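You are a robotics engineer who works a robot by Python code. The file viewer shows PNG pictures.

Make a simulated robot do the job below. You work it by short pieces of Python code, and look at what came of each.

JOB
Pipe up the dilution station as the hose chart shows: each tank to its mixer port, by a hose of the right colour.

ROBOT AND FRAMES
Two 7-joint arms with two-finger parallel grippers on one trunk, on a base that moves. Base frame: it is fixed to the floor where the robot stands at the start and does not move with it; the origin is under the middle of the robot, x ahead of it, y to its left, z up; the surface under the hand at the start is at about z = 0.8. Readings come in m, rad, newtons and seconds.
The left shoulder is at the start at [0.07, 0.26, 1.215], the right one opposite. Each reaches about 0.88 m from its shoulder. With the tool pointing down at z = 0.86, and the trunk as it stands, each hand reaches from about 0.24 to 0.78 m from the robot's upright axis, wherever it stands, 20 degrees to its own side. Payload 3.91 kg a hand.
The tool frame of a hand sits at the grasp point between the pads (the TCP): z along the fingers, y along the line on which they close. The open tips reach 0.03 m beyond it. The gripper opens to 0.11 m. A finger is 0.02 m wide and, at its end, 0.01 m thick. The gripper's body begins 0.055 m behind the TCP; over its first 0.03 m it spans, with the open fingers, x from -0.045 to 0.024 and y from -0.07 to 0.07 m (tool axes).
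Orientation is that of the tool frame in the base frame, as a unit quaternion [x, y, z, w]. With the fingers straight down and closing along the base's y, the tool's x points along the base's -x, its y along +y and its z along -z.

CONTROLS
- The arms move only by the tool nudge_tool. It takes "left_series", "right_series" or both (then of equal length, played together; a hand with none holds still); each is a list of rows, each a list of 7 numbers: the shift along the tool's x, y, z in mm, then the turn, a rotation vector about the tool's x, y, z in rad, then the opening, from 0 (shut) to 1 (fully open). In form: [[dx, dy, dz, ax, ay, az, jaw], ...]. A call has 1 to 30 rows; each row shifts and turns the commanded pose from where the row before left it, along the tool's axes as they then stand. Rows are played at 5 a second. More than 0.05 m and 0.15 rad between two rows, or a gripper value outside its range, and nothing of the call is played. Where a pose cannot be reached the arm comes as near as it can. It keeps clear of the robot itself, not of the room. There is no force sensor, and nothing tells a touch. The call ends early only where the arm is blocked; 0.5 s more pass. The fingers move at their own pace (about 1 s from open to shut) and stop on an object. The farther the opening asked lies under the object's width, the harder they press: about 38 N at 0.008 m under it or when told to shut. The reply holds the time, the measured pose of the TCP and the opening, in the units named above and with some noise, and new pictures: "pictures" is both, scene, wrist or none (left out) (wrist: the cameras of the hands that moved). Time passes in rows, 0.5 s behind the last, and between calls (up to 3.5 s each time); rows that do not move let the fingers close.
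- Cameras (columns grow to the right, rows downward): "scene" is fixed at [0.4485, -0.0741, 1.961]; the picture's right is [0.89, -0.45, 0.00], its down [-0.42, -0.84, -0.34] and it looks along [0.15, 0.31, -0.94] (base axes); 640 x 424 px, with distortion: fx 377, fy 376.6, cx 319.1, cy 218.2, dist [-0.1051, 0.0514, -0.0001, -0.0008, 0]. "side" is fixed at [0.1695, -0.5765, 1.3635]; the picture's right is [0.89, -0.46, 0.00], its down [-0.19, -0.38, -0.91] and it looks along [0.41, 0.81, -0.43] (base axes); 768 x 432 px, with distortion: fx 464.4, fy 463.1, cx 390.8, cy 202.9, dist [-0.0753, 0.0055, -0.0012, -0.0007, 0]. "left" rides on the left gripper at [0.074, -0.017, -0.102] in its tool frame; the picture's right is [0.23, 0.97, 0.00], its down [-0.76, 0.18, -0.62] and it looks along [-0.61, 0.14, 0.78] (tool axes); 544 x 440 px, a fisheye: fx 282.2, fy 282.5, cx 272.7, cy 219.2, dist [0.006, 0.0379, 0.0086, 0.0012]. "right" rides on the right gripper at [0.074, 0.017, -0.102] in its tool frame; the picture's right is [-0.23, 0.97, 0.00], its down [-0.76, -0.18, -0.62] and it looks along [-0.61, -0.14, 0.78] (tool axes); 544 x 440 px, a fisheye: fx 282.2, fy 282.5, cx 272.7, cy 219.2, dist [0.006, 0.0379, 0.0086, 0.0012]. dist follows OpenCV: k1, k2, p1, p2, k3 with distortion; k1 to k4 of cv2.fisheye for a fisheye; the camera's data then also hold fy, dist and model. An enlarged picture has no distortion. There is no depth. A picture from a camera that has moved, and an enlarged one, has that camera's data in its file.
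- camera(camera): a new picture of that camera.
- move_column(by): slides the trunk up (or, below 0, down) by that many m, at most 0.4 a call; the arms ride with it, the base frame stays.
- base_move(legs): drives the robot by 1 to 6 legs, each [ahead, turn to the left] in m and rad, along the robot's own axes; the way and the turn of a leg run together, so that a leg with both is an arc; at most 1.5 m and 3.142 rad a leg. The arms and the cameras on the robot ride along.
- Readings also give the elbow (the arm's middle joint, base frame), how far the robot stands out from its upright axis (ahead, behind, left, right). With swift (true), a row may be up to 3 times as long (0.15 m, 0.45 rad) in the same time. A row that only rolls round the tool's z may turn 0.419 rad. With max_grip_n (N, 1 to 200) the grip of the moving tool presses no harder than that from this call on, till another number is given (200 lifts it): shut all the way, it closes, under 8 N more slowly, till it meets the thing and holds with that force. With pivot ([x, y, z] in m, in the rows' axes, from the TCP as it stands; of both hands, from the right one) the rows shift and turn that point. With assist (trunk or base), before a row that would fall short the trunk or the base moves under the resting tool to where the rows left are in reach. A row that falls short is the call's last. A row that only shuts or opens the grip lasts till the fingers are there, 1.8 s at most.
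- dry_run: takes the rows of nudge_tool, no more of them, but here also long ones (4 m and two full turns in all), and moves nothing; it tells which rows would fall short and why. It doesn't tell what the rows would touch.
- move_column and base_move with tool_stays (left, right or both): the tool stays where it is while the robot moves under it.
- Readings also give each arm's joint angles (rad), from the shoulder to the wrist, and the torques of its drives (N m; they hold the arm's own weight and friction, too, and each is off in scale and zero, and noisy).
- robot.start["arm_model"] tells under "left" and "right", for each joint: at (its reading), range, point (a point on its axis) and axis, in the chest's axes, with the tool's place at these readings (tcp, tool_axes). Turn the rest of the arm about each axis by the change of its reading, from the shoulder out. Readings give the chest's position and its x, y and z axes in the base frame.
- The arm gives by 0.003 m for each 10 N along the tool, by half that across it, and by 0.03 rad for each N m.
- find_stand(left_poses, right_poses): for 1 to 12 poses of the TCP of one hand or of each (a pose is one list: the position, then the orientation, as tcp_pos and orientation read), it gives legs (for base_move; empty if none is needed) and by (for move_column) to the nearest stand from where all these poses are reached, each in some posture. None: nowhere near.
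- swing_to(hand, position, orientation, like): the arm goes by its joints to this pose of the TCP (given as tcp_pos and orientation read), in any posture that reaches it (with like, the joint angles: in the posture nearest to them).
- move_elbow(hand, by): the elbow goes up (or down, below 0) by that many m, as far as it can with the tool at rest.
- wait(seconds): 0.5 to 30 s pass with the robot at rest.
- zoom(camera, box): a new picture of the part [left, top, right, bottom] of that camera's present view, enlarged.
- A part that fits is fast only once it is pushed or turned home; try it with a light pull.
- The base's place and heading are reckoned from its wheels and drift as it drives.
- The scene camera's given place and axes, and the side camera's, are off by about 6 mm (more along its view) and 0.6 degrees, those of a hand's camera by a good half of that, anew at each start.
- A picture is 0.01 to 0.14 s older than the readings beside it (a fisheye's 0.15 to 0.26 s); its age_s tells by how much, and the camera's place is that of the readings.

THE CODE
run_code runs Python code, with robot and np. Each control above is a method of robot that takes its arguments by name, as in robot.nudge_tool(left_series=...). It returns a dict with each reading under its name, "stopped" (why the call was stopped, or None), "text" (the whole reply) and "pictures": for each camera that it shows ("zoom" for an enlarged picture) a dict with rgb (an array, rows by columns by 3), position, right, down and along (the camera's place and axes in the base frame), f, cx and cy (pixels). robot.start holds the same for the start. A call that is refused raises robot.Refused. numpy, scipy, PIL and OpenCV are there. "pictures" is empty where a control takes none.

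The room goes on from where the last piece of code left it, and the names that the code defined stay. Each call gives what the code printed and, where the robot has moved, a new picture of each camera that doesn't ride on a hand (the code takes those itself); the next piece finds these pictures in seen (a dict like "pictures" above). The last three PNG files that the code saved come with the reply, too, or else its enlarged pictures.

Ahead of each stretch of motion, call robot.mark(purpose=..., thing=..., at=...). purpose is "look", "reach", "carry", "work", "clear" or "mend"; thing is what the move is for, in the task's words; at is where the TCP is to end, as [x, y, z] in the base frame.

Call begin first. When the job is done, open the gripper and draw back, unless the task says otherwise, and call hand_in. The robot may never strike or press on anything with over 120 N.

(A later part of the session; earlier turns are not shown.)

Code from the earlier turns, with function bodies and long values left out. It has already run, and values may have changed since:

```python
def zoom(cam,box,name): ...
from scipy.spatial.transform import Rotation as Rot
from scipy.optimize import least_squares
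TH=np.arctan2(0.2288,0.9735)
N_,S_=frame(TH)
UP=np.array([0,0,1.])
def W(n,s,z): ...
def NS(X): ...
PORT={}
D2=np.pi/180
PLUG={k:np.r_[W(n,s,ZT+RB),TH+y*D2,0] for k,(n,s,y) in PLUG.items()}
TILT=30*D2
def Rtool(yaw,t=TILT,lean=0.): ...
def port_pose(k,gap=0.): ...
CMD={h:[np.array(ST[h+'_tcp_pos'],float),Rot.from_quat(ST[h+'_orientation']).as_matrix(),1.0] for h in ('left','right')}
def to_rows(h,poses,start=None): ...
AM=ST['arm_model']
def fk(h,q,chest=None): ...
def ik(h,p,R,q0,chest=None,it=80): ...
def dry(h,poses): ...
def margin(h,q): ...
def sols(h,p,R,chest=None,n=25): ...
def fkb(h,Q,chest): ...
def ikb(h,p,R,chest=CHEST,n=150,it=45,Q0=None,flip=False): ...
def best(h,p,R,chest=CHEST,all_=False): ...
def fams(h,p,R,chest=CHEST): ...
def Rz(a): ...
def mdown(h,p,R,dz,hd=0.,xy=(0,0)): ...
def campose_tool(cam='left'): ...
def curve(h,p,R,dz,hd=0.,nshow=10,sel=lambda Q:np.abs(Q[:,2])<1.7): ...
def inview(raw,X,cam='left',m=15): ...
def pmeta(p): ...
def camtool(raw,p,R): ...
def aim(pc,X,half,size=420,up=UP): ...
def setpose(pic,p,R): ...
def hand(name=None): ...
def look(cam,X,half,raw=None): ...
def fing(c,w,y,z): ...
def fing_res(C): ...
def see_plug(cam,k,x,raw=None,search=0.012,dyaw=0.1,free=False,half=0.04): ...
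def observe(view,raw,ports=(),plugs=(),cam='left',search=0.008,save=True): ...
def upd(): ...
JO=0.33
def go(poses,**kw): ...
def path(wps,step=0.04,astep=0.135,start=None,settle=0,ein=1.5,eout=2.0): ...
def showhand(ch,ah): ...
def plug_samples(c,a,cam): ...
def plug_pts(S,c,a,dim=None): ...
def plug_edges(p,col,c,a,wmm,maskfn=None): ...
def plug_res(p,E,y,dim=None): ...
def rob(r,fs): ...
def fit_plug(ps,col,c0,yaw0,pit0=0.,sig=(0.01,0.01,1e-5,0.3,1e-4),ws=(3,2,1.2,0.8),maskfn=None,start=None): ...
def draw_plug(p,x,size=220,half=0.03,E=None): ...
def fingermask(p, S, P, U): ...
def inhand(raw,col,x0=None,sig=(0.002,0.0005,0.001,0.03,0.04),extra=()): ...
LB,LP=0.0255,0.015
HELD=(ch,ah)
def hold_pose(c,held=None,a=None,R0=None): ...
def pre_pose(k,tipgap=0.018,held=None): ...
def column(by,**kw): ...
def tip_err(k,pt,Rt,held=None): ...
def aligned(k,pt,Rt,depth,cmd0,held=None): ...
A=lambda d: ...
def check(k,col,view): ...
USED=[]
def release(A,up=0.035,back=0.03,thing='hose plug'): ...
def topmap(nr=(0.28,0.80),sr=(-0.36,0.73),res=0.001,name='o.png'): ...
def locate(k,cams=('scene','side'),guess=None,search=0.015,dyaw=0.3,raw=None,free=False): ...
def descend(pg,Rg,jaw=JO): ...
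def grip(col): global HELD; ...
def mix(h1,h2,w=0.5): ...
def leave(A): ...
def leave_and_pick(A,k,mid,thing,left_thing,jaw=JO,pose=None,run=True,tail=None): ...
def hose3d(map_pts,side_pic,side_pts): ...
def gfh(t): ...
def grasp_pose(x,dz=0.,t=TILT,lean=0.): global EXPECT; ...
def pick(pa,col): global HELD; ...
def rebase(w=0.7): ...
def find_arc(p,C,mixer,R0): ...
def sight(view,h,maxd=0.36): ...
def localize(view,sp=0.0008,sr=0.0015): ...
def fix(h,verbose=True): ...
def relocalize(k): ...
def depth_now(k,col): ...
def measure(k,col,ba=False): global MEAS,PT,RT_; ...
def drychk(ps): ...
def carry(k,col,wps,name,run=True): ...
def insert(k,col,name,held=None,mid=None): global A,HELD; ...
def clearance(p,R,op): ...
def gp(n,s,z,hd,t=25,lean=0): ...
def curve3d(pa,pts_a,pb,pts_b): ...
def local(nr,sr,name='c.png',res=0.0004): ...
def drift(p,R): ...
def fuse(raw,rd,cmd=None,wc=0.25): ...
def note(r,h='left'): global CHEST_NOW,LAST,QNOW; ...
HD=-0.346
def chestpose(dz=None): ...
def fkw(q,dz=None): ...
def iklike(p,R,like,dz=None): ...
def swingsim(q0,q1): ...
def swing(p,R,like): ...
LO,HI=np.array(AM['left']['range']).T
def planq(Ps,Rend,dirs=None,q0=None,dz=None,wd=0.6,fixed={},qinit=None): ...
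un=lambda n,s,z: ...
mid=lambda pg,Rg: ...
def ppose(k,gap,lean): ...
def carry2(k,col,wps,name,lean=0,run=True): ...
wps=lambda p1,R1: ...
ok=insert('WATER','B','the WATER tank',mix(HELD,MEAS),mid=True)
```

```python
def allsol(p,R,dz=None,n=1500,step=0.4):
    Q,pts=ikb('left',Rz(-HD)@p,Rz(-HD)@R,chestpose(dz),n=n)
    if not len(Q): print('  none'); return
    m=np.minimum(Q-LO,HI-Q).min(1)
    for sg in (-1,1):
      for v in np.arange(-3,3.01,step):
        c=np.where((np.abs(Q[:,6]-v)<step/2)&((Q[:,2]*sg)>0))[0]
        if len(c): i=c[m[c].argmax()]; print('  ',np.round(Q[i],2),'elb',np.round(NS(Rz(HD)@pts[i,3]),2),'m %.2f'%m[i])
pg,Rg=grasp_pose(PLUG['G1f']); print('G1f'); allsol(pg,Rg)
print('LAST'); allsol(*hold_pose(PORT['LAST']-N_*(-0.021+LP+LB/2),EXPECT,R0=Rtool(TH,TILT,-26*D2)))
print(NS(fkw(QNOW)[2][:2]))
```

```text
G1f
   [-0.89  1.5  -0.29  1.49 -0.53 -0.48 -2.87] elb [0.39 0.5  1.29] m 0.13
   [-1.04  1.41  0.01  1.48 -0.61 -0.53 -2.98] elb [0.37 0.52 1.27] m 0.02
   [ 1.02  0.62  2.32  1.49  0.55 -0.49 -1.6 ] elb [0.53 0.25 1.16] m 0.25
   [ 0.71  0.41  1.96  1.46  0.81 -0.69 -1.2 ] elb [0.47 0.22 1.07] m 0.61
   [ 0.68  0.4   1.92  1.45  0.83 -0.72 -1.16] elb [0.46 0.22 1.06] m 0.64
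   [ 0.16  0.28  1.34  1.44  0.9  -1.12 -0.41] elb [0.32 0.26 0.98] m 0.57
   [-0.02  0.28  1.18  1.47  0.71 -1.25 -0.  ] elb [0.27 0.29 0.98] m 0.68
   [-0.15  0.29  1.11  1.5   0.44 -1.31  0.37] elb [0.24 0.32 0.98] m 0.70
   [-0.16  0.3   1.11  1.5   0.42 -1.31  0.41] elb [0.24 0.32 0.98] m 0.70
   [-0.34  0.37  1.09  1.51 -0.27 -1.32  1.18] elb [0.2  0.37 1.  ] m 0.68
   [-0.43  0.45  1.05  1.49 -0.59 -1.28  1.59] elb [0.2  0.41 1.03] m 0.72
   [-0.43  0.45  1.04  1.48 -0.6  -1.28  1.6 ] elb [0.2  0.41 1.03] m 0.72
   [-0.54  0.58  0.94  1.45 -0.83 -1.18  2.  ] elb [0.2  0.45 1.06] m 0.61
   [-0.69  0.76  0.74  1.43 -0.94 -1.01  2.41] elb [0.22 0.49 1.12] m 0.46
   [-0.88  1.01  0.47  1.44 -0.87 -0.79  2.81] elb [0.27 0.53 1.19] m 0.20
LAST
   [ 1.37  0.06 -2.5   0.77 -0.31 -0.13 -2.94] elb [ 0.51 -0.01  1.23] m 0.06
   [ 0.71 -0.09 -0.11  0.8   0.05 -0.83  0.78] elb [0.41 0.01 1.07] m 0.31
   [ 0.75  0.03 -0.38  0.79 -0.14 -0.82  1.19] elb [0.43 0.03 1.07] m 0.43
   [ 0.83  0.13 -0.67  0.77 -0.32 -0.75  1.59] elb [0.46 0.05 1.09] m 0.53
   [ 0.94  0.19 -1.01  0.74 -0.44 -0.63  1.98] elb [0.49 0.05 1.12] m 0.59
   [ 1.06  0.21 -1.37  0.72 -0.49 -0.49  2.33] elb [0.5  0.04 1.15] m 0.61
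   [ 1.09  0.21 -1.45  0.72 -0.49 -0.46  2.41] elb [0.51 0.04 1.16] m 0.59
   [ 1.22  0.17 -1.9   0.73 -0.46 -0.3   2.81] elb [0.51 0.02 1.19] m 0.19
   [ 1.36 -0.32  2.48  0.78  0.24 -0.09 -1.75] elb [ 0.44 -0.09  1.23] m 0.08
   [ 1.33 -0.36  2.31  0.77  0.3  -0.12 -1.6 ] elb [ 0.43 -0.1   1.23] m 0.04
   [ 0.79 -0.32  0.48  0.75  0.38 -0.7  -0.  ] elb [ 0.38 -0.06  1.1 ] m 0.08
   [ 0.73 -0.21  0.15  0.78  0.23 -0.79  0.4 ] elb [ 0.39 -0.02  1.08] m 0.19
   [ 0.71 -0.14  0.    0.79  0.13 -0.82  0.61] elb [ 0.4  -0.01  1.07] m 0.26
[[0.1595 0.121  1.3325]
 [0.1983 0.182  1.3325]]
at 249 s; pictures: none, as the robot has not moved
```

```python
x=PLUG['G1f'].copy()
for da in (0,10,20):
    xx=x.copy(); xx[3]+=da*D2; pg,Rg=grasp_pose(xx); Q,pts=ikb('left',Rz(-HD)@pg,Rz(-HD)@Rg,chestpose(),n=1500); k=(Q[:,6]<-2.0)&(Q[:,2]<0.5); Q=Q[k]; m=np.minimum(Q-LO,HI-Q).min(1)
    print(da); 
    for v in np.arange(-2.4,0.5,0.4):
        c=np.where(np.abs(Q[:,2]-v)<0.2)[0]
        if len(c): i=c[m[c].argmax()]; print('  ',np.round(Q[i],2),'m %.2f'%m[i])
print(np.round(AM['left']['axis'],2),np.round(AM['left']['at'],2))
```

```text
0
   [-0.89  1.5  -0.29  1.49 -0.53 -0.48 -2.87] m 0.13
   [-0.97  1.47 -0.16  1.49 -0.55 -0.49 -2.91] m 0.10
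10
   [ 1.02  1.5  -2.28  1.44 -0.58 -0.37 -2.58] m 0.28
   [-0.34  1.5  -0.78  1.43 -0.67 -0.42 -2.69] m 0.31
   [-0.53  1.48 -0.56  1.43 -0.69 -0.43 -2.71] m 0.29
   [-0.78  1.42 -0.19  1.42 -0.76 -0.48 -2.8 ] m 0.20
20
   [ 1.05  1.46 -2.28  1.37 -0.68 -0.27 -2.42] m 0.28
   [ 0.76  1.48 -1.94  1.37 -0.72 -0.29 -2.46] m 0.55
   [ 0.63  1.48 -1.78  1.36 -0.73 -0.3  -2.47] m 0.53
   [ 0.27  1.48 -1.38  1.36 -0.77 -0.32 -2.51] m 0.49
   [-0.1   1.47 -0.95  1.35 -0.81 -0.35 -2.55] m 0.45
   [-0.39  1.44 -0.57  1.34 -0.86 -0.39 -2.61] m 0.39
   [-0.61  1.35 -0.19  1.32 -0.95 -0.48 -2.72] m 0.28
   [-0.67  1.16  0.22  1.28 -1.11 -0.69 -2.95] m 0.05
[[ 0.   -1.   -0.  ]
 [ 0.88  0.   -0.48]
 [-0.34 -0.7  -0.63]
 [ 0.17  0.61 -0.77]
 [-0.65 -0.52 -0.55]
 [-0.63  0.78  0.  ]
 [-0.   -0.    1.  ]] [-0.5   2.36  0.55  1.93 -1.19  0.59  2.46]
at 249 s; pictures: none, as the robot has not moved
```

```python
xx=PLUG['G1f'].copy(); xx[3]+=15*D2; pg,Rg=grasp_pose(xx)
qg=iklike(pg,Rg,np.array([0.5,1.48,-1.6,1.4,-0.7,-0.33,-2.55])); print('pick',np.round(qg,2))
rows,wps,s0=leave(A); pr=W(0.665,0.625,0.94); Rr=Rtool(TH-12*D2,TILT,20*D2)
qr=iklike(pr,Rr,QNOW); pa=pg+UP*0.065; qa=iklike(pa,Rg,qg); print(np.round(qr,2),np.round(qa,2)); swingsim(qr,qa)
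for u in np.linspace(0,1,9):
    p,R,_=fkw(qr+(qa-qr)*u); print(np.round(NS(p+R@np.array([0.1,-0.017,-0.105])),3),end=' ')
print()
H0=HELD; HELD=EXPECT; p1,R1=ppose('LAST',0.012,-26)
Ps=[W(0.52,0.60,0.93),W(0.55,0.58,1.07),W(0.52,0.42,1.11),W(0.48,0.22,1.08),W(0.48,0.02,1.03),W(0.54,-0.15,0.965),W(0.63,-0.25,0.905),p1]
dirs=[un(0,-1,0),un(0.3,-0.9,0.1),un(0.8,-0.5,0.1),un(0.9,0.3,0.1),un(0.3,0.9,0.1),un(-0.4,0.9,0),un(-0.9,0.4,0),un(-1,0,0)]
Rs=planq(Ps,R1,dirs,q0=qg,qinit=np.array([0.94,0.19,-1.01,0.74,-0.44,-0.63,1.98]),wd=0.8); HELD=H0
```

```text
pick [ 0.67  1.5  -1.86  1.41 -0.67 -0.34 -2.54]
[-1.06  1.18  0.73  1.21 -0.55 -0.16  1.08] [-1.01  1.19  0.59  1.5  -1.23 -0.67 -2.9 ]
0.00 [0.665 0.625 0.94 ] wrist [0.56 0.59 1.09] elbow [0.31 0.54 1.25] (np.float64(63.5), np.float64(101.2))
0.12 [0.646 0.617 0.925] wrist [0.56 0.58 1.09] elbow [0.31 0.54 1.25] (np.float64(75.4), np.float64(83.8))
0.25 [0.625 0.61  0.913] wrist [0.55 0.56 1.08] elbow [0.31 0.54 1.25] (np.float64(94.6), np.float64(72.3))
0.38 [0.604 0.604 0.903] wrist [0.55 0.55 1.08] elbow [0.31 0.54 1.25] (np.float64(111.2), np.float64(66.4))
0.50 [0.583 0.599 0.897] wrist [0.54 0.54 1.07] elbow [0.31 0.53 1.25] (np.float64(132.5), np.float64(62.5))
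0.62 [0.562 0.596 0.893] wrist [0.53 0.53 1.07] elbow [0.31 0.53 1.25] (np.float64(171.7), np.float64(53.9))
0.75 [0.542 0.595 0.892] wrist [0.53 0.52 1.07] elbow [0.31 0.53 1.25] (np.float64(127.5), np.float64(52.4))
0.88 [0.524 0.594 0.893] wrist [0.52 0.51 1.06] elbow [0.31 0.53 1.25] (np.float64(148.5), np.float64(55.2))
1.00 [0.507 0.595 0.897] wrist [0.51 0.5  1.06] elbow [0.31 0.53 1.25] (np.float64(191.0), np.float64(66.3))
[0.523 0.625 0.973] [0.522 0.66  0.99 ] [0.545 0.678 1.014] [0.583 0.671 1.031] [0.62  0.638 1.032] [0.64  0.586 1.016] [0.631 0.529 0.987] [0.591 0.481 0.957] [0.527 0.456 0.938] 
[0.52 0.6  0.93] q [ 0.61  1.74 -1.59  1.59 -0.8  -0.3  -2.35] hose [ 0.24 -0.97  0.08] tool z [ 0.02  0.45 -0.89] elb [0.38 0.51 1.36]
[0.55 0.58 1.07] q [ 0.56  2.02 -1.25  1.78 -0.95 -0.15 -1.94] hose [ 0.52 -0.8   0.29] tool z [ 0.12  0.37 -0.92] elb [0.33 0.52 1.45]
[0.52 0.42 1.11] q [ 0.57  2.07 -0.98  2.05 -1.07  0.24 -1.25] hose [ 0.79 -0.34  0.5 ] tool z [-0.01 -0.03 -1.  ] elb [0.32 0.51 1.48]
[0.48 0.22 1.08] q [ 0.65  1.71 -0.89  2.14 -1.07  0.55 -0.31] hose [0.96 0.28 0.04] tool z [-0.36 -0.46 -0.81] elb [0.4  0.5  1.37]
[0.48 0.02 1.03] q [ 0.67  1.21 -0.85  2.12 -0.97  0.23  0.63] hose [ 0.61  0.74 -0.28] tool z [-0.34 -0.65 -0.68] elb [0.48 0.41 1.22]
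[ 0.54  -0.15   0.965] q [ 0.64  0.76 -0.85  1.8  -0.81 -0.21  1.28] hose [-0.21  0.92 -0.34] tool z [-0.05 -0.79 -0.61] elb [0.49 0.28 1.11]
[ 0.63  -0.25   0.905] q [ 0.67  0.4  -0.81  1.37 -0.57 -0.59  1.62] hose [-0.85  0.5  -0.15] tool z [ 0.31 -0.67 -0.67] elb [0.47 0.16 1.07]
[ 0.704 -0.261  0.872] q [ 0.78  0.19 -0.78  0.96 -0.36 -0.83  1.77] hose [-1.  0. -0.] tool z [ 0.5  -0.38 -0.78] elb [0.46 0.07 1.08]
at 249 s; pictures: none, as the robot has not moved
```

```python
def iknear(p,R,like,dz=None):
    def f(q):
        pp,RR,_=fkw(q,dz); return np.r_[(pp-p)*300,Rot.from_matrix(R.T@RR).as_rotvec()*100,(q-like)*0.5]
    return least_squares(f,np.clip(like,LO+1e-3,HI-1e-3),bounds=(LO,HI)).x
pr=W(0.668,0.628,0.945); Rr=Rtool(TH-10*D2,TILT,20*D2)
qr=iknear(pr,Rr,QNOW); qa=iknear(pa,Rg,np.array([0.55,1.55,-1.6,1.5,-0.75,-0.33,-2.55])); print(np.round(qr,2),np.round(qa,2)); swingsim(qr,qa)
for u in np.linspace(0,1,9):
    p,R,_=fkw(qr+(qa-qr)*u); print(np.round(NS(p+R@np.array([0.1,-0.017,-0.105])),3),end=' ')
pl=path(wps[:1]+[(pr,Rr,JO,0.03)],start=s0); drychk(rows+pl)
```

```text
[ 0.6   1.7  -1.75  1.25 -0.   -0.04  1.74] [ 0.55  1.66 -1.59  1.57 -0.81 -0.37 -2.56]
0.00 [0.668 0.628 0.945] wrist [0.56 0.59 1.1 ] elbow [0.39 0.51 1.34] (np.float64(61.5), np.float64(106.2))
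0.12 [0.649 0.624 0.93 ] wrist [0.56 0.58 1.09] elbow [0.39 0.51 1.34] (np.float64(72.5), np.float64(88.6))
0.25 [0.629 0.62  0.917] wrist [0.55 0.57 1.08] elbow [0.39 0.51 1.34] (np.float64(90.5), np.float64(76.5))
0.38 [0.608 0.615 0.907] wrist [0.55 0.56 1.08] elbow [0.39 0.51 1.34] (np.float64(108.8), np.float64(70.3))
0.50 [0.587 0.611 0.9  ] wrist [0.54 0.54 1.07] elbow [0.4  0.51 1.34] (np.float64(128.9), np.float64(65.8))
0.62 [0.566 0.606 0.895] wrist [0.53 0.53 1.07] elbow [0.4  0.51 1.34] (np.float64(167.5), np.float64(55.8))
0.75 [0.545 0.602 0.893] wrist [0.52 0.52 1.06] elbow [0.4  0.5  1.34] (np.float64(125.6), np.float64(53.6))
0.88 [0.526 0.598 0.894] wrist [0.52 0.51 1.06] elbow [0.4  0.5  1.34] (np.float64(147.2), np.float64(55.6))
1.00 [0.507 0.595 0.897] wrist [0.51 0.5  1.06] elbow [0.4  0.5  1.33] (np.float64(191.0), np.float64(66.3))
[0.526 0.623 0.978] [0.523 0.661 0.994] [0.544 0.682 1.019] [0.581 0.677 1.037] [0.618 0.645 1.038] [0.64  0.593 1.02 ] [0.633 0.534 0.989] [0.592 0.484 0.957] [0.527 0.456 0.938] 7 every row is in reach
at 249 s; pictures: scene, side
```

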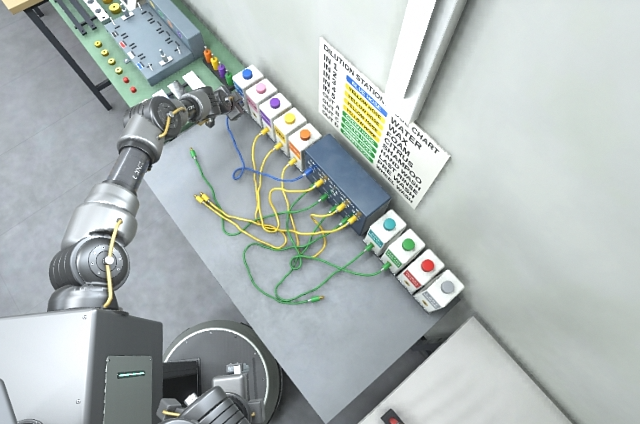

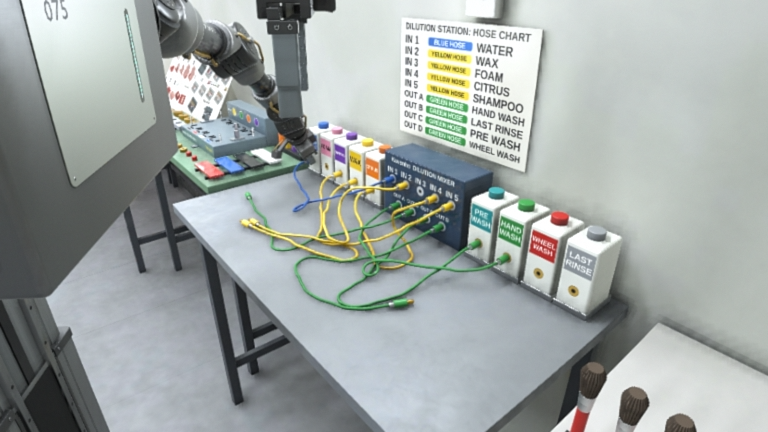

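```python
pl=path([(s0[0]-s0[1][:,2]*0.022,s0[1],JO,0.015),(pr,Rr,JO,0.03)],start=s0)
robot.mark(purpose='clear',thing='plug in the WATER tank',at=pr.tolist()); r=go(rows+pl)
if not r['stopped']:
    qa=iknear(pa,Rg,np.r_[QNOW[:3],1.5,-0.78,-0.35,-2.55]); print(np.round(qa,2))
    robot.mark(purpose='reach',thing='free plug of the green OUT B hose',at=pg.tolist()); r=swing(pa,Rg,qa); print(r['text'][:300])
    pd=path(descend(pg,Rg),settle=1); drychk(pd); h=hand('h')
```

```text
t 251.3   tcp [0.6687 0.6307 0.9457] err mm [0.7 2.7 0.7] mrad [-1. -2. -6.] open 0.0366 q [ 0.58  1.7  -1.75  1.25  0.01 -0.04  1.76] chest 1.332
[ 0.65  1.66 -1.68  1.57 -0.82 -0.38 -2.57]
t 256.2   tcp [0.5068 0.5943 0.8965] err mm [-0.5 -0.8 -0.9] mrad [-2.  5.  4.] open 0.0366 q [ 0.45  1.66 -1.52  1.58 -0.79 -0.37 -2.55] chest 1.335
clock: 256.2
left_tcp_pos: [0.3622, 0.6904, 0.8965]
left_orientation: [0.76, -0.597, -0.203, -0.157]
left_opening: 0.0366
left_joint angles: [0.45, 1.658, -1.52, 1.576, -0.789, -0.367, -2.546]
left_joint torques: [1.16, 18.67, 2.68, -2.78, -0.35, -0.52, 0.19]
left_elbow: [0.2838, 0.5782, 1.336]
righ
5 every row is in reach
at 256 s; pictures: scene, side, h.png
```

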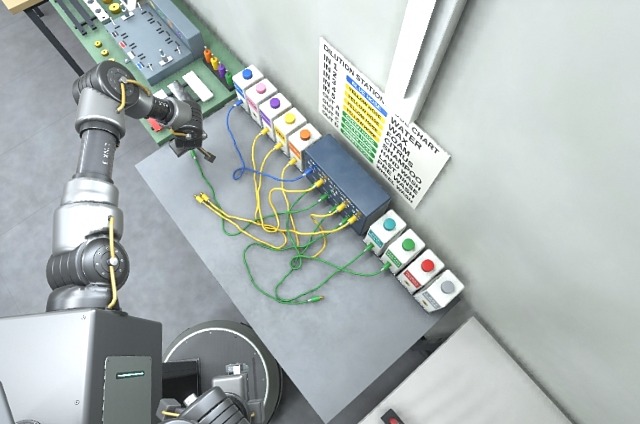

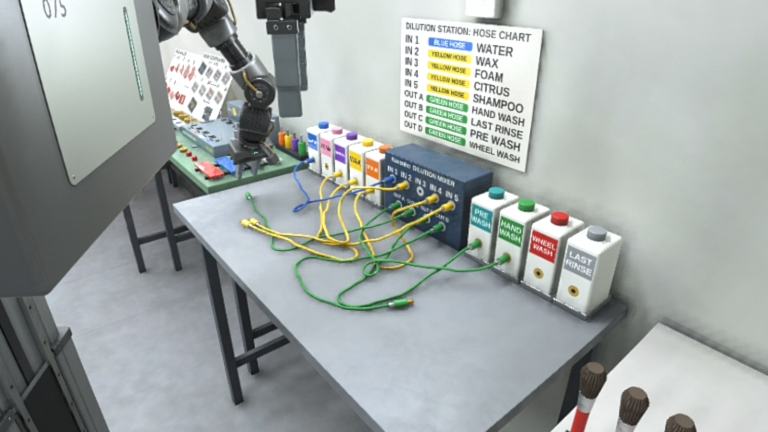

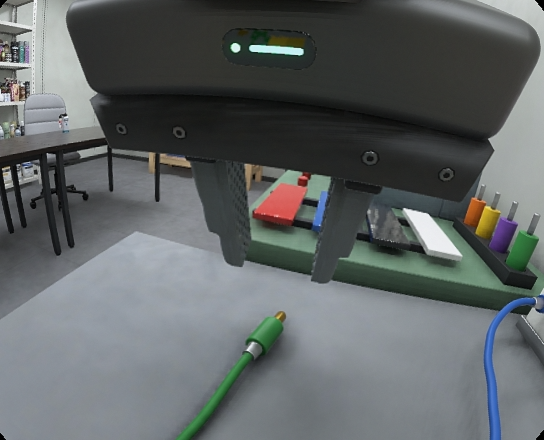

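```python
x0=PLUG['G1f'].copy(); locate('G1f',cams=('left',),raw=h); d=PLUG['G1f'][:3]-x0[:3]; print('hand cam - fixed cams',NS(d)*1e3); PLUG['G1f']=x0
CMD['left'][0]=CMD['left'][0]+W(-0.0006,-0.0025,-0.0012)
pg,Rg=grasp_pose(xx); pick(path(descend(pg,Rg),settle=1),'G')
```

```text
G1f left [0.5041 0.6118 0.8074] heading 74.6 q 1.00
G1f joint [0.5041 0.6116 0.8076] heading 74.6 pitch -0.2 97 97
hand cam - fixed cams [-2.9216  2.0235  0.1654]
t 258.0   tcp [0.5075 0.5965 0.8325] err mm [0.2 1.4 0.1] mrad [-4.  3.  0.] open 0.0139 q [ 0.39  1.5  -1.56  1.4  -0.68 -0.35 -2.55] chest 1.335
ahead 14.8 left -0.0 below 25.1 mm, yaw 0.5 pitch -0.4 deg 58 60 82 | expected ahead 14.5 left 0.0 below 25.0 mm, yaw 0.0 pitch -0.2 deg
at 258 s; pictures: scene, side, h.png, a.png
```

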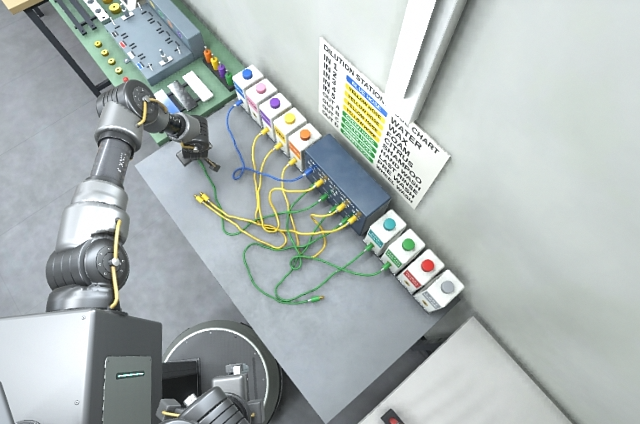

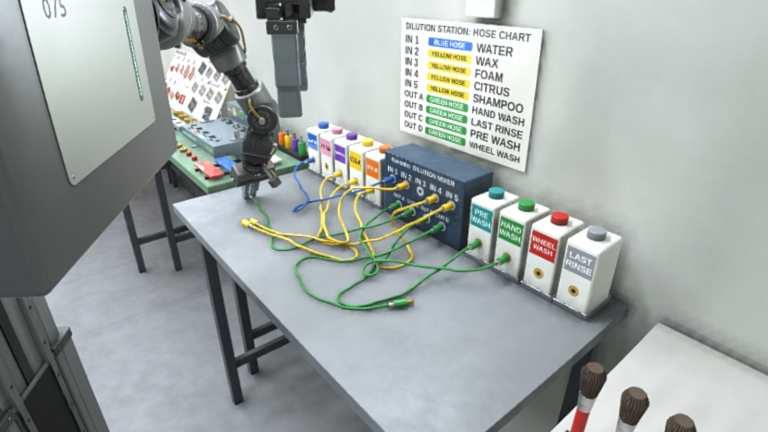

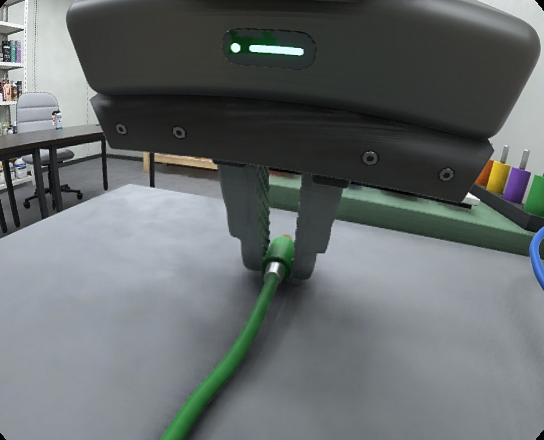

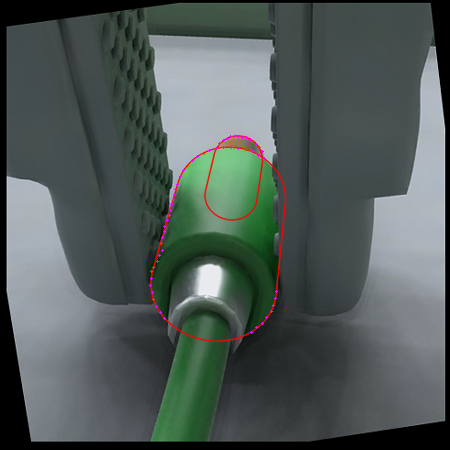

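```python
p0,R0=CMD['left'][:2]; p1,R1=ppose('LAST',0.012,-26)
Ps=[W(0.525,0.603,0.94),W(0.555,0.585,1.085),W(0.53,0.42,1.12),W(0.48,0.22,1.085),W(0.475,0.02,1.03),W(0.535,-0.15,0.965),W(0.63,-0.25,0.905),p1]
Rs=planq(Ps,R1,dirs,qinit=np.array([0.94,0.19,-1.01,0.74,-0.44,-0.63,1.98]),wd=0.8)
wps=lambda p1,R1:[(p0+UP*0.03+N_*0.002,R0,0,0.025)]+[(p,R,0) for p,R in zip(Ps[:-1],Rs[:-1])]
pb=path(wps(p1,R1)+[(p1-N_*0.012+UP*0.001,R1,0,0.03),(p1,R1,0,0.006)],settle=2,eout=1.5)
if drychk(pb) and drychk(pb+[(p1+N_*0.02,R1,0),(p1+N_*0.036,R1,0),(p1+N_*0.036,R1,0)]):
    i=next(i for i,q in enumerate(pb) if NS(q[0])[1]<0.56)
    robot.mark(purpose='carry',thing='green OUT B hose plug to the LAST RINSE tank',at=p1.tolist()); r=go(pb[:i]); REST=pb[i:]
    topmap()
```

```text
[0.525 0.603 0.94 ] q [ 0.36  1.75 -1.37  1.59 -0.8  -0.28 -2.34] hose [ 0.23 -0.97  0.06] tool z [ 0.01  0.47 -0.88] elb [0.4  0.5  1.37]
[0.555 0.585 1.085] q [ 0.36  2.03 -1.11  1.76 -0.95 -0.12 -1.91] hose [ 0.53 -0.82  0.22] tool z [ 0.08  0.42 -0.9 ] elb [0.35 0.5  1.47]
[0.53 0.42 1.12] q [ 0.43  2.08 -0.86  2.03 -1.07  0.26 -1.23] hose [ 0.8  -0.36  0.47] tool z [-0.03  0.02 -1.  ] elb [0.34 0.5  1.49]
[0.48  0.22  1.085] q [ 0.55  1.72 -0.79  2.13 -1.07  0.56 -0.31] hose [0.96 0.28 0.03] tool z [-0.37 -0.45 -0.81] elb [0.4  0.5  1.37]
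[0.475 0.02  1.03 ] q [ 0.6   1.2  -0.78  2.12 -0.97  0.24  0.61] hose [ 0.6   0.74 -0.3 ] tool z [-0.35 -0.67 -0.66] elb [0.47 0.42 1.22]
[ 0.535 -0.15   0.965] q [ 0.59  0.74 -0.8   1.81 -0.8  -0.21  1.24] hose [-0.22  0.91 -0.36] tool z [-0.06 -0.8  -0.59] elb [0.48 0.29 1.1 ]
[ 0.63  -0.25   0.905] q [ 0.64  0.38 -0.78  1.37 -0.55 -0.59  1.58] hose [-0.86  0.49 -0.16] tool z [ 0.32 -0.68 -0.66] elb [0.46 0.16 1.06]
[ 0.703 -0.261  0.872] q [ 0.76  0.18 -0.76  0.96 -0.33 -0.83  1.71] hose [-1.  0. -0.] tool z [ 0.51 -0.38 -0.77] elb [0.46 0.07 1.08]
45 every row is in reach
48 every row is in reach
t 260.2   tcp [0.5557 0.5809 1.0936] err mm [1.2 2.7 2.4] mrad [-3. -2.  5.] open 0.0139 q [ 0.63  2.   -1.16  1.73 -1.16 -0.12 -1.95] chest 1.334
at 261 s; pictures: scene, side, o.png
```

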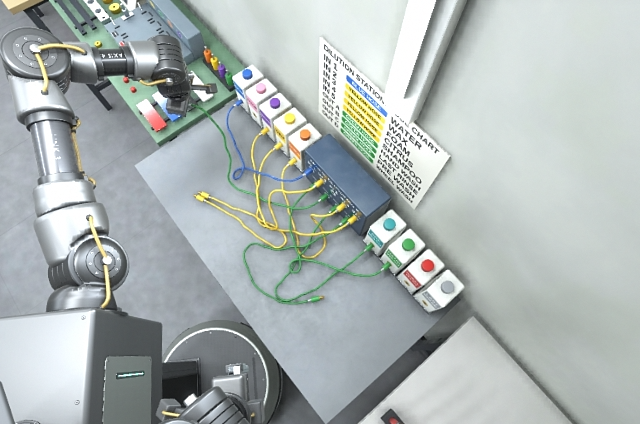

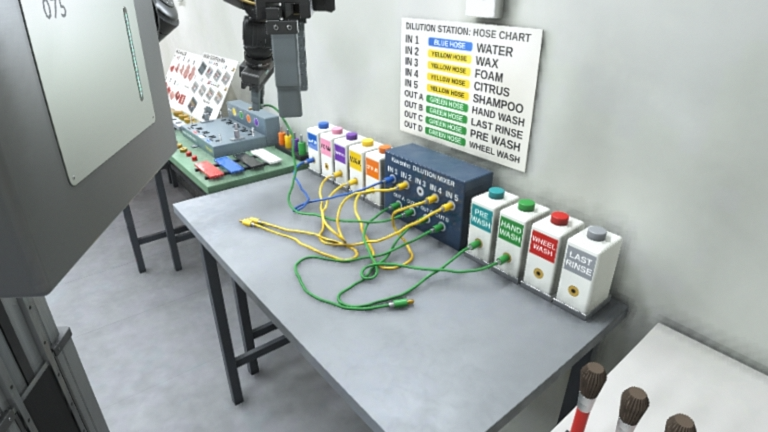

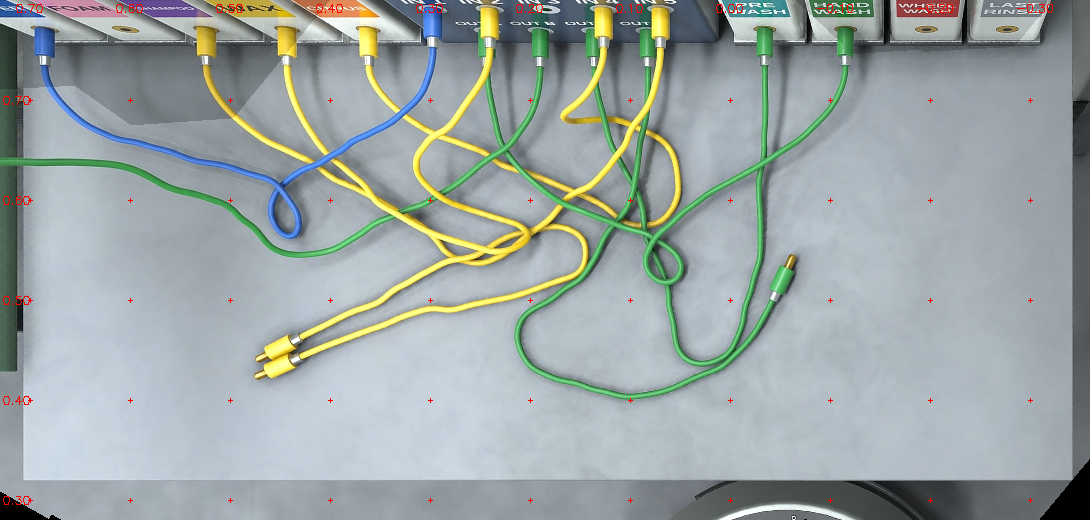

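```python
i=next(i for i,q in enumerate(REST) if NS(q[0])[1]<-0.13)
r=go(REST[:i]); REST=REST[i:]; topmap(); zoom('side',[280,165,480,305],'a'); hand('h')
```

```text
t 265.3   tcp [ 0.5227 -0.1238  0.9798] err mm [ 2.7 -0.1  2.6] mrad [-3. -1.  2.] open 0.0139 q [ 0.57  0.82 -0.76  1.89 -0.86 -0.14  1.15] chest 1.334
at 265 s; pictures: scene, side, o.png, a.png, h.png
```

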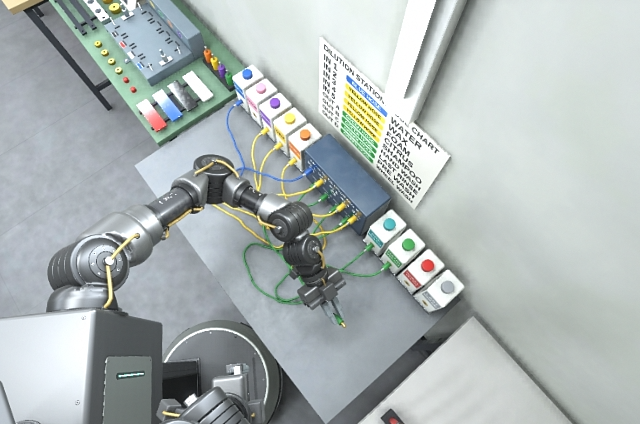

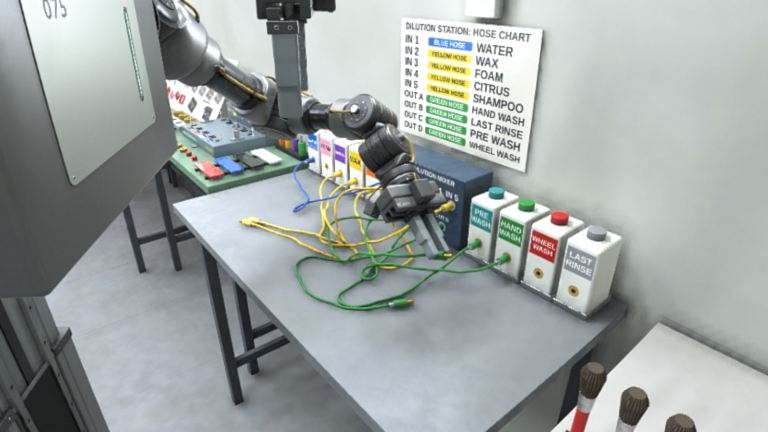

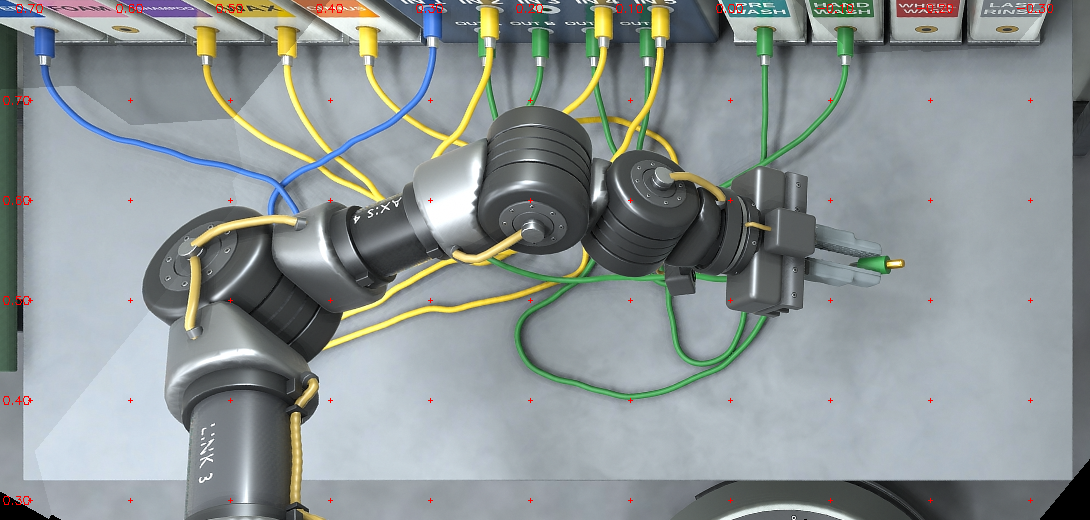

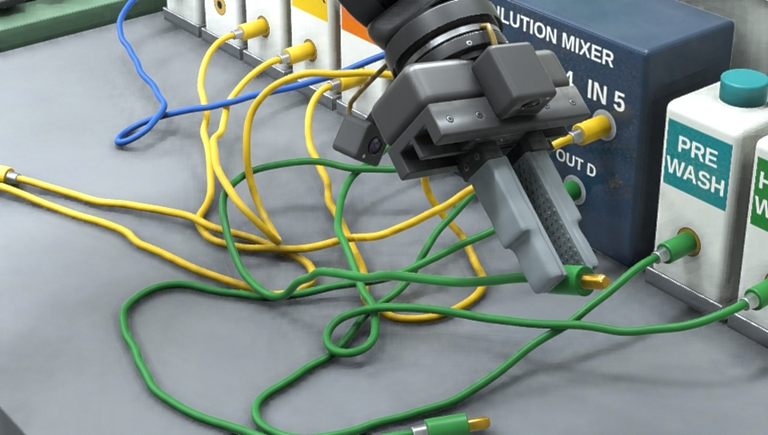

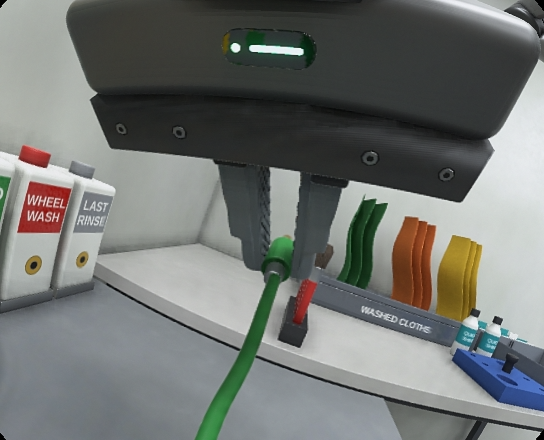

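```python
r=go(REST)
if not r['stopped']: measure('LAST','G')
zoom('side',[300,165,500,305],'b')
```

```text
t 268.7   tcp [ 0.7047 -0.2615  0.8732] err mm [0.8 0.6 1.8] mrad [ 3.  7. -0.] open 0.0139 q [ 0.74  0.17 -0.68  0.97 -0.32 -0.85  1.64] chest 1.334
PRE(0.60) [-0.1  1.2] | WHEEL(0.76) [-0.2  1.2] | LAST(0.38) [-0.2  1.1]
localize n 3 d mm [ 0.03  0.21 -1.13] mrad [ 0.4  0.2 -0.2] cost 2.3
true-cmd [0.5 0.9 1.2] [4. 6. 1.]
now   ahead 15.0 left -0.1 below 25.6 mm, yaw 0.2 pitch -0.2 deg 55 58 83
grasp ahead 14.8 left -0.0 below 25.1 mm, yaw 0.5 pitch -0.4 deg
tip to port: n -11.6 s 0.59 z 1.08 mm; yaw -0.30 pitch -0.24 deg
tip to port: n -11.4 s 0.22 z 0.85 mm; yaw -0.50 pitch 0.01 deg
at 269 s; pictures: scene, side, h.png, a.png, b.png
```

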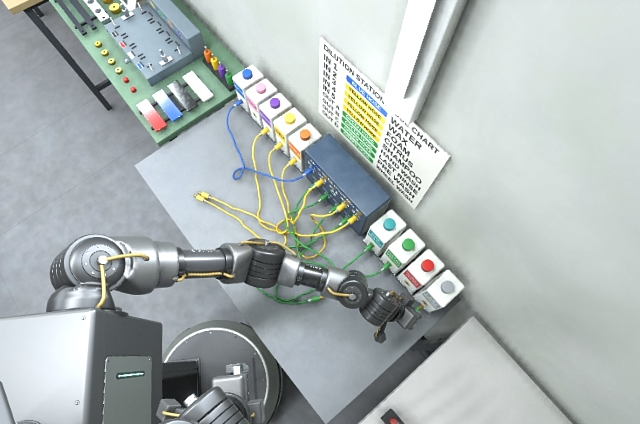

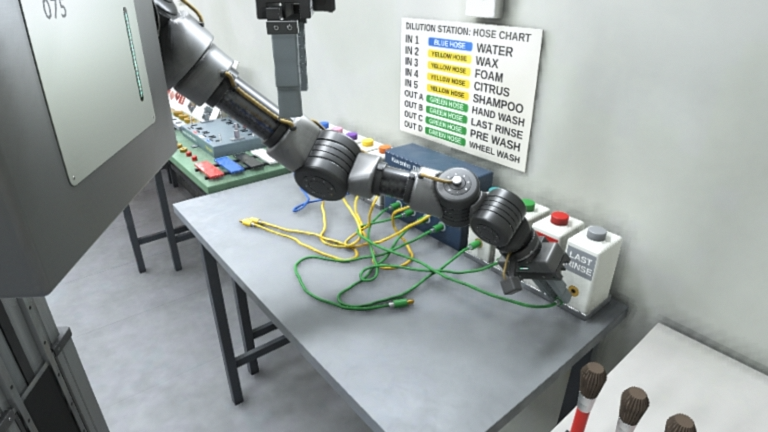

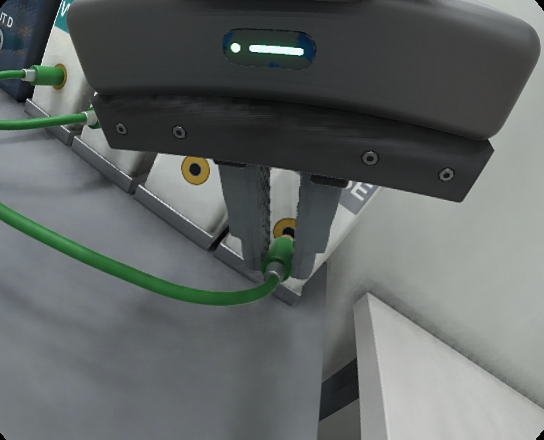

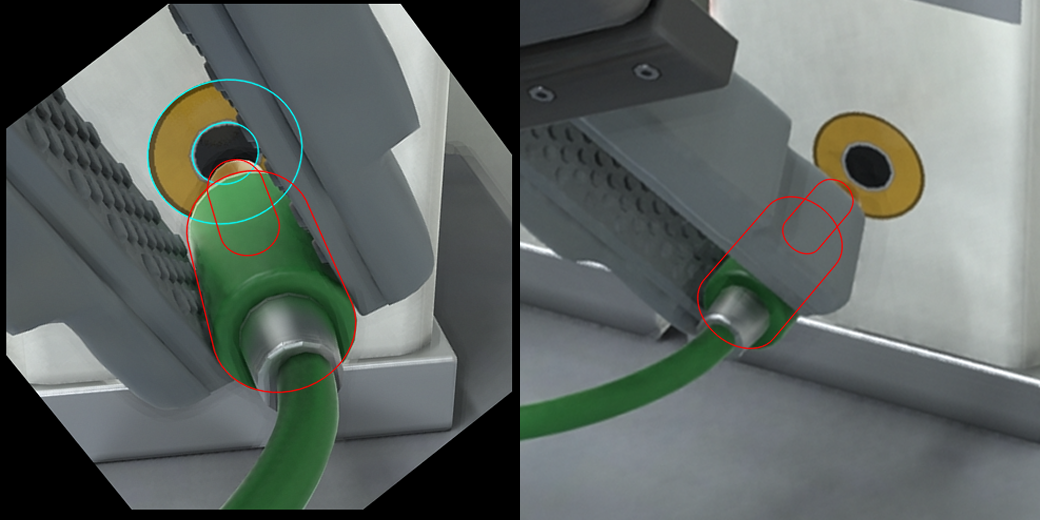

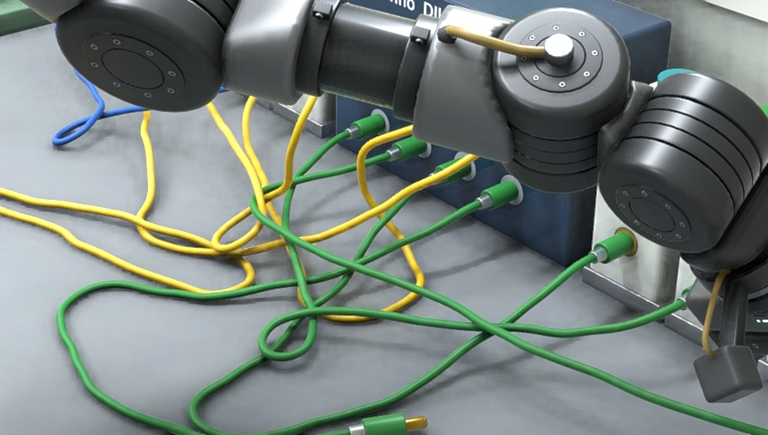

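```python
ok=insert('LAST','G','the LAST RINSE tank',mix(HELD,MEAS)); print(ok)
if ok: USED.append('LAST')
topmap()
```

```text
tip to port: n -11.5 s 0.40 z 0.96 mm; yaw -0.40 pitch -0.12 deg
t 271.3   tcp [ 0.7307 -0.2619  0.8723] err mm [-6.1  0.1  0.7] mrad [-4.  8.  2.] open 0.0139 q [ 0.81  0.14 -0.66  0.8  -0.32 -0.77  1.6 ] chest 1.334
tip to port: n 14.4 s 0.15 z 0.14 mm; yaw -0.10 pitch -0.42 deg
   ports seen 2 torques [27.54, 4.01, 5.26, 5.6, 3.76, 1.18, 0.12]
t 272.4   tcp [ 0.7302 -0.262   0.872 ] err mm [ 2.6 -0.   0.4] mrad [-2. -9. -1.] open 0.0139 q [ 0.79  0.14 -0.68  0.84 -0.3  -0.78  1.6 ] chest 1.333
tip to port: n 14.3 s 0.31 z 0.58 mm; yaw 0.38 pitch 0.34 deg
   ports seen 2 torques [19.79, -2.96, 2.46, 7.14, 0.7, 0.55, 0.24]
HOLDS
True
at 272 s; pictures: scene, side, a.png, o.png
```

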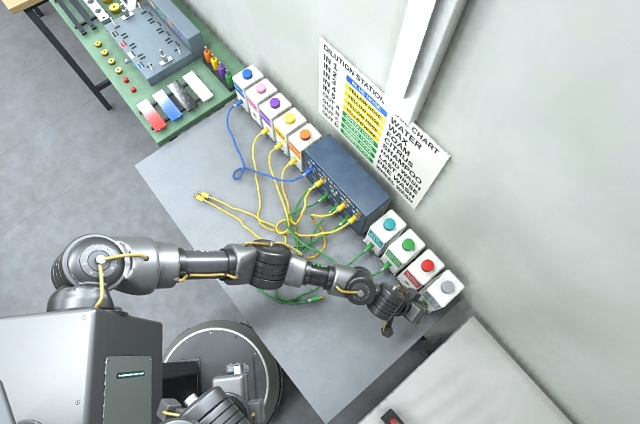

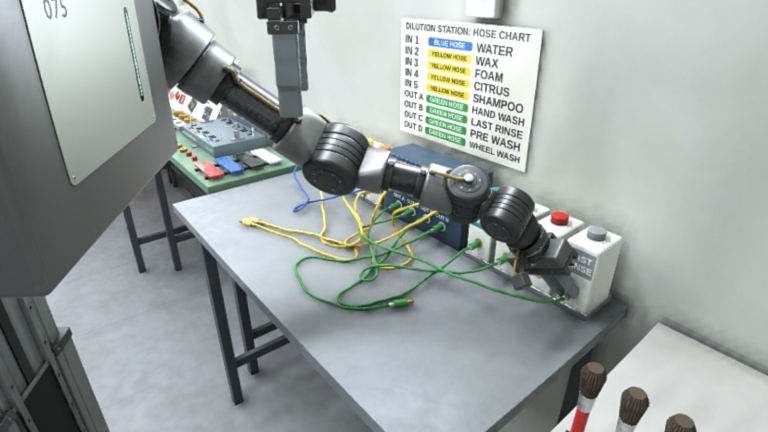

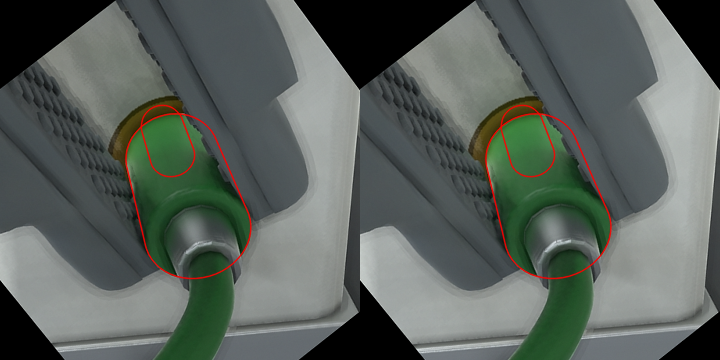

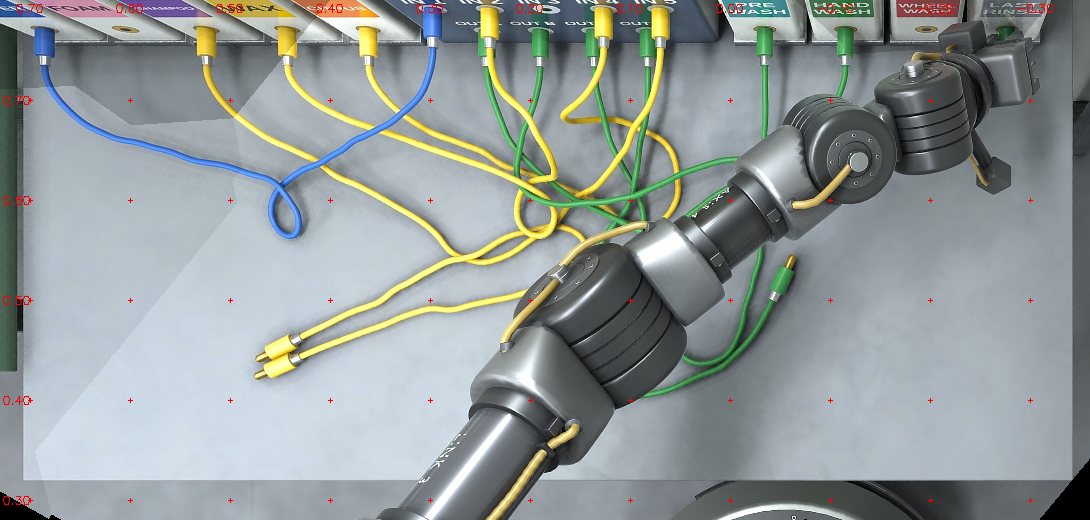

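```python
locate('G4f',guess=(0.52,-0.053,-22))
local((0.44,0.62),(-0.14,0.04))
pg,Rg=grasp_pose(PLUG['G4f']); curve('left',pg,Rg,0.12,HD)
for l in (0,-12,-20):
    print('WHEEL',l); curve('left',*hold_pose(PORT['WHEEL']-N_*(-0.021+LP+LB/2),EXPECT,R0=Rtool(TH,TILT,l*D2)),0.12,HD,nshow=8)
```

```text
G4f scene [ 0.5204 -0.0515  0.8076] heading -25.2 q 0.96
G4f side [ 0.5203 -0.0517  0.8076] heading -25.1 q 0.98
G4f joint [ 0.5205 -0.0515  0.8074] heading -25.0 pitch -0.2 207 212
   [ 0.63  0.69 -1.28  1.9  -0.85 -1.2   2.25] elb [0.48 0.26 1.09] m 0.62
   [ 0.24  0.59 -0.76  1.91 -0.61 -1.3   1.61] elb [0.38 0.29 1.02] m 0.60
   [ 0.09  0.5  -0.61  1.93 -0.28 -1.32  1.14] elb [0.33 0.29 1.  ] m 0.59
   [-0.03  0.33 -0.51  1.93  0.29 -1.32  0.44] elb [0.27 0.26 0.97] m 0.59
   [-0.06  0.21 -0.45  1.92  0.56 -1.3   0.06] elb [0.24 0.23 0.96] m 0.60
   [-0.07  0.15 -0.42  1.91  0.64 -1.29 -0.07] elb [0.23 0.22 0.96] m 0.56
WHEEL 0
   [ 1.15  0.14 -1.42  0.59 -0.86 -0.7   2.31] elb [0.5  0.01 1.18] m 0.54
   [ 0.99  0.17 -0.98  0.7  -0.67 -1.01  1.88] elb [0.49 0.04 1.14] m 0.57
   [ 0.85  0.14 -0.7   0.81 -0.34 -1.17  1.41] elb [0.47 0.05 1.1 ] m 0.54
   [ 0.77  0.07 -0.56  0.84  0.05 -1.21  0.96] elb [0.44 0.04 1.08] m 0.47
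   [ 0.75 -0.06 -0.36  0.77  0.49 -1.12  0.43] elb [0.42 0.   1.08] m 0.34
   [ 0.86 -0.27  0.2   0.6   0.85 -0.73 -0.25] elb [ 0.4  -0.06  1.12] m 0.13
WHEEL -12
   [ 1.04  0.32 -1.27  0.89 -0.72 -0.73  2.28] elb [0.52 0.08 1.16] m 0.72
   [ 0.72  0.19 -0.55  0.98 -0.31 -1.07  1.38] elb [0.45 0.09 1.07] m 0.59
   [ 0.64  0.06 -0.32  1.    0.06 -1.11  0.84] elb [0.42 0.06 1.05] m 0.46
   [ 0.65 -0.13 -0.04  0.96  0.47 -1.01  0.23] elb [0.38 0.01 1.06] m 0.28
WHEEL -20
   [ 0.95  0.39 -1.16  1.   -0.59 -0.7   2.2 ] elb [0.51 0.12 1.13] m 0.79
   [ 0.66  0.22 -0.47  1.05 -0.34 -0.97  1.41] elb [0.45 0.1  1.06] m 0.62
   [ 0.58 -0.   -0.1   1.07  0.05 -1.02  0.71] elb [0.39 0.05 1.03] m 0.40
   [ 0.64 -0.26  0.34  1.03  0.45 -0.91 -0.05] elb [ 0.36 -0.02  1.06] m 0.14
at 272 s; pictures: a.png, c.png
```

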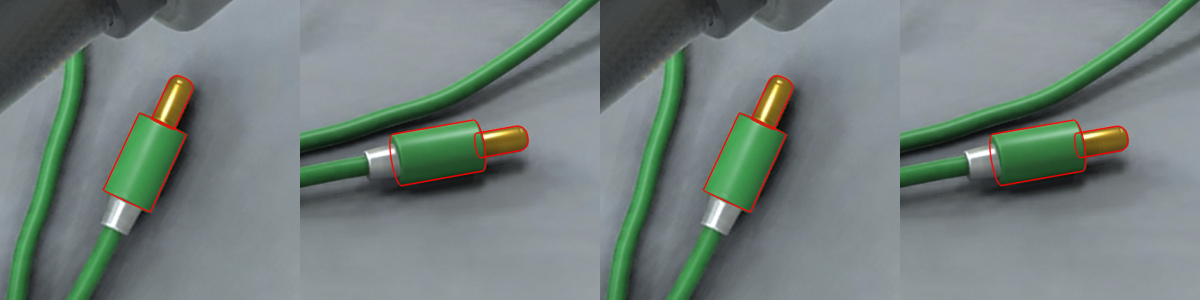

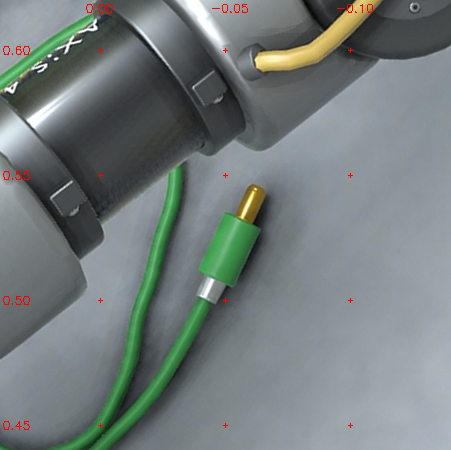

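```python
rows,wps,s0=leave(A); xx=PLUG['G4f'].copy(); xx[3]+=5*D2; pg,Rg=grasp_pose(xx); J=0.27
pa=path([(s0[0]-s0[1][:,2]*0.024,s0[1],JO,0.015),(W(0.665,-0.215,0.93),Rtool(TH-5*D2,TILT,-18*D2),JO,0.035),(W(0.57,-0.115,0.925),Rtool(TH-15*D2,TILT,-6*D2),J),(pg+UP*0.035,Rg,J,0.03)],start=s0,settle=2)
if drychk(rows+pa+[(pg,Rg,J)]):
    i=next(i for i,q in enumerate(pa) if q[0][2]-s0[0][2]>0.035)+1
    robot.mark(purpose='clear',thing='plug in the LAST RINSE tank',at=pa[i-1][0].tolist()); r=go(rows+pa[:i])
    robot.mark(purpose='reach',thing='free plug of the green OUT D hose',at=pg.tolist()); r=go(pa[i:])
    h=hand('h'); x0=PLUG['G4f'].copy(); locate('G4f',cams=('left',),raw=h); print('hand cam - fixed cams',NS(PLUG['G4f'][:3]-x0[:3])*1e3, 'tcp-cmd',NS(h['tcp'][0]-CMD['left'][0])*1e3)
```

```text
17 every row is in reach
t 274.1   tcp [ 0.7001 -0.2382  0.9099] err mm [ 0.7  1.9 -0.4] mrad [ 1. -5. -3.] open 0.0361 q [ 0.72  0.22 -0.62  1.16 -0.48 -1.02  1.7 ] chest 1.335
t 276.7   tcp [ 0.5067 -0.0481  0.8681] err mm [-0.2 -1.6  0.7] mrad [-7. -3. -1.] open 0.0303 q [ 0.12  0.32 -0.31  1.98 -1.11 -1.51  1.72] chest 1.335
G4f left [ 0.5186 -0.0502  0.8074] heading -24.9 q 0.96
G4f joint [ 0.5187 -0.0502  0.8074] heading -24.9 pitch -0.3 89 93
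hand cam - fixed cams [-1.7301  1.2579 -0.0484] tcp-cmd [-0.5082 -1.8147  0.0291]
at 277 s; pictures: scene, side, h.png, a.png
```

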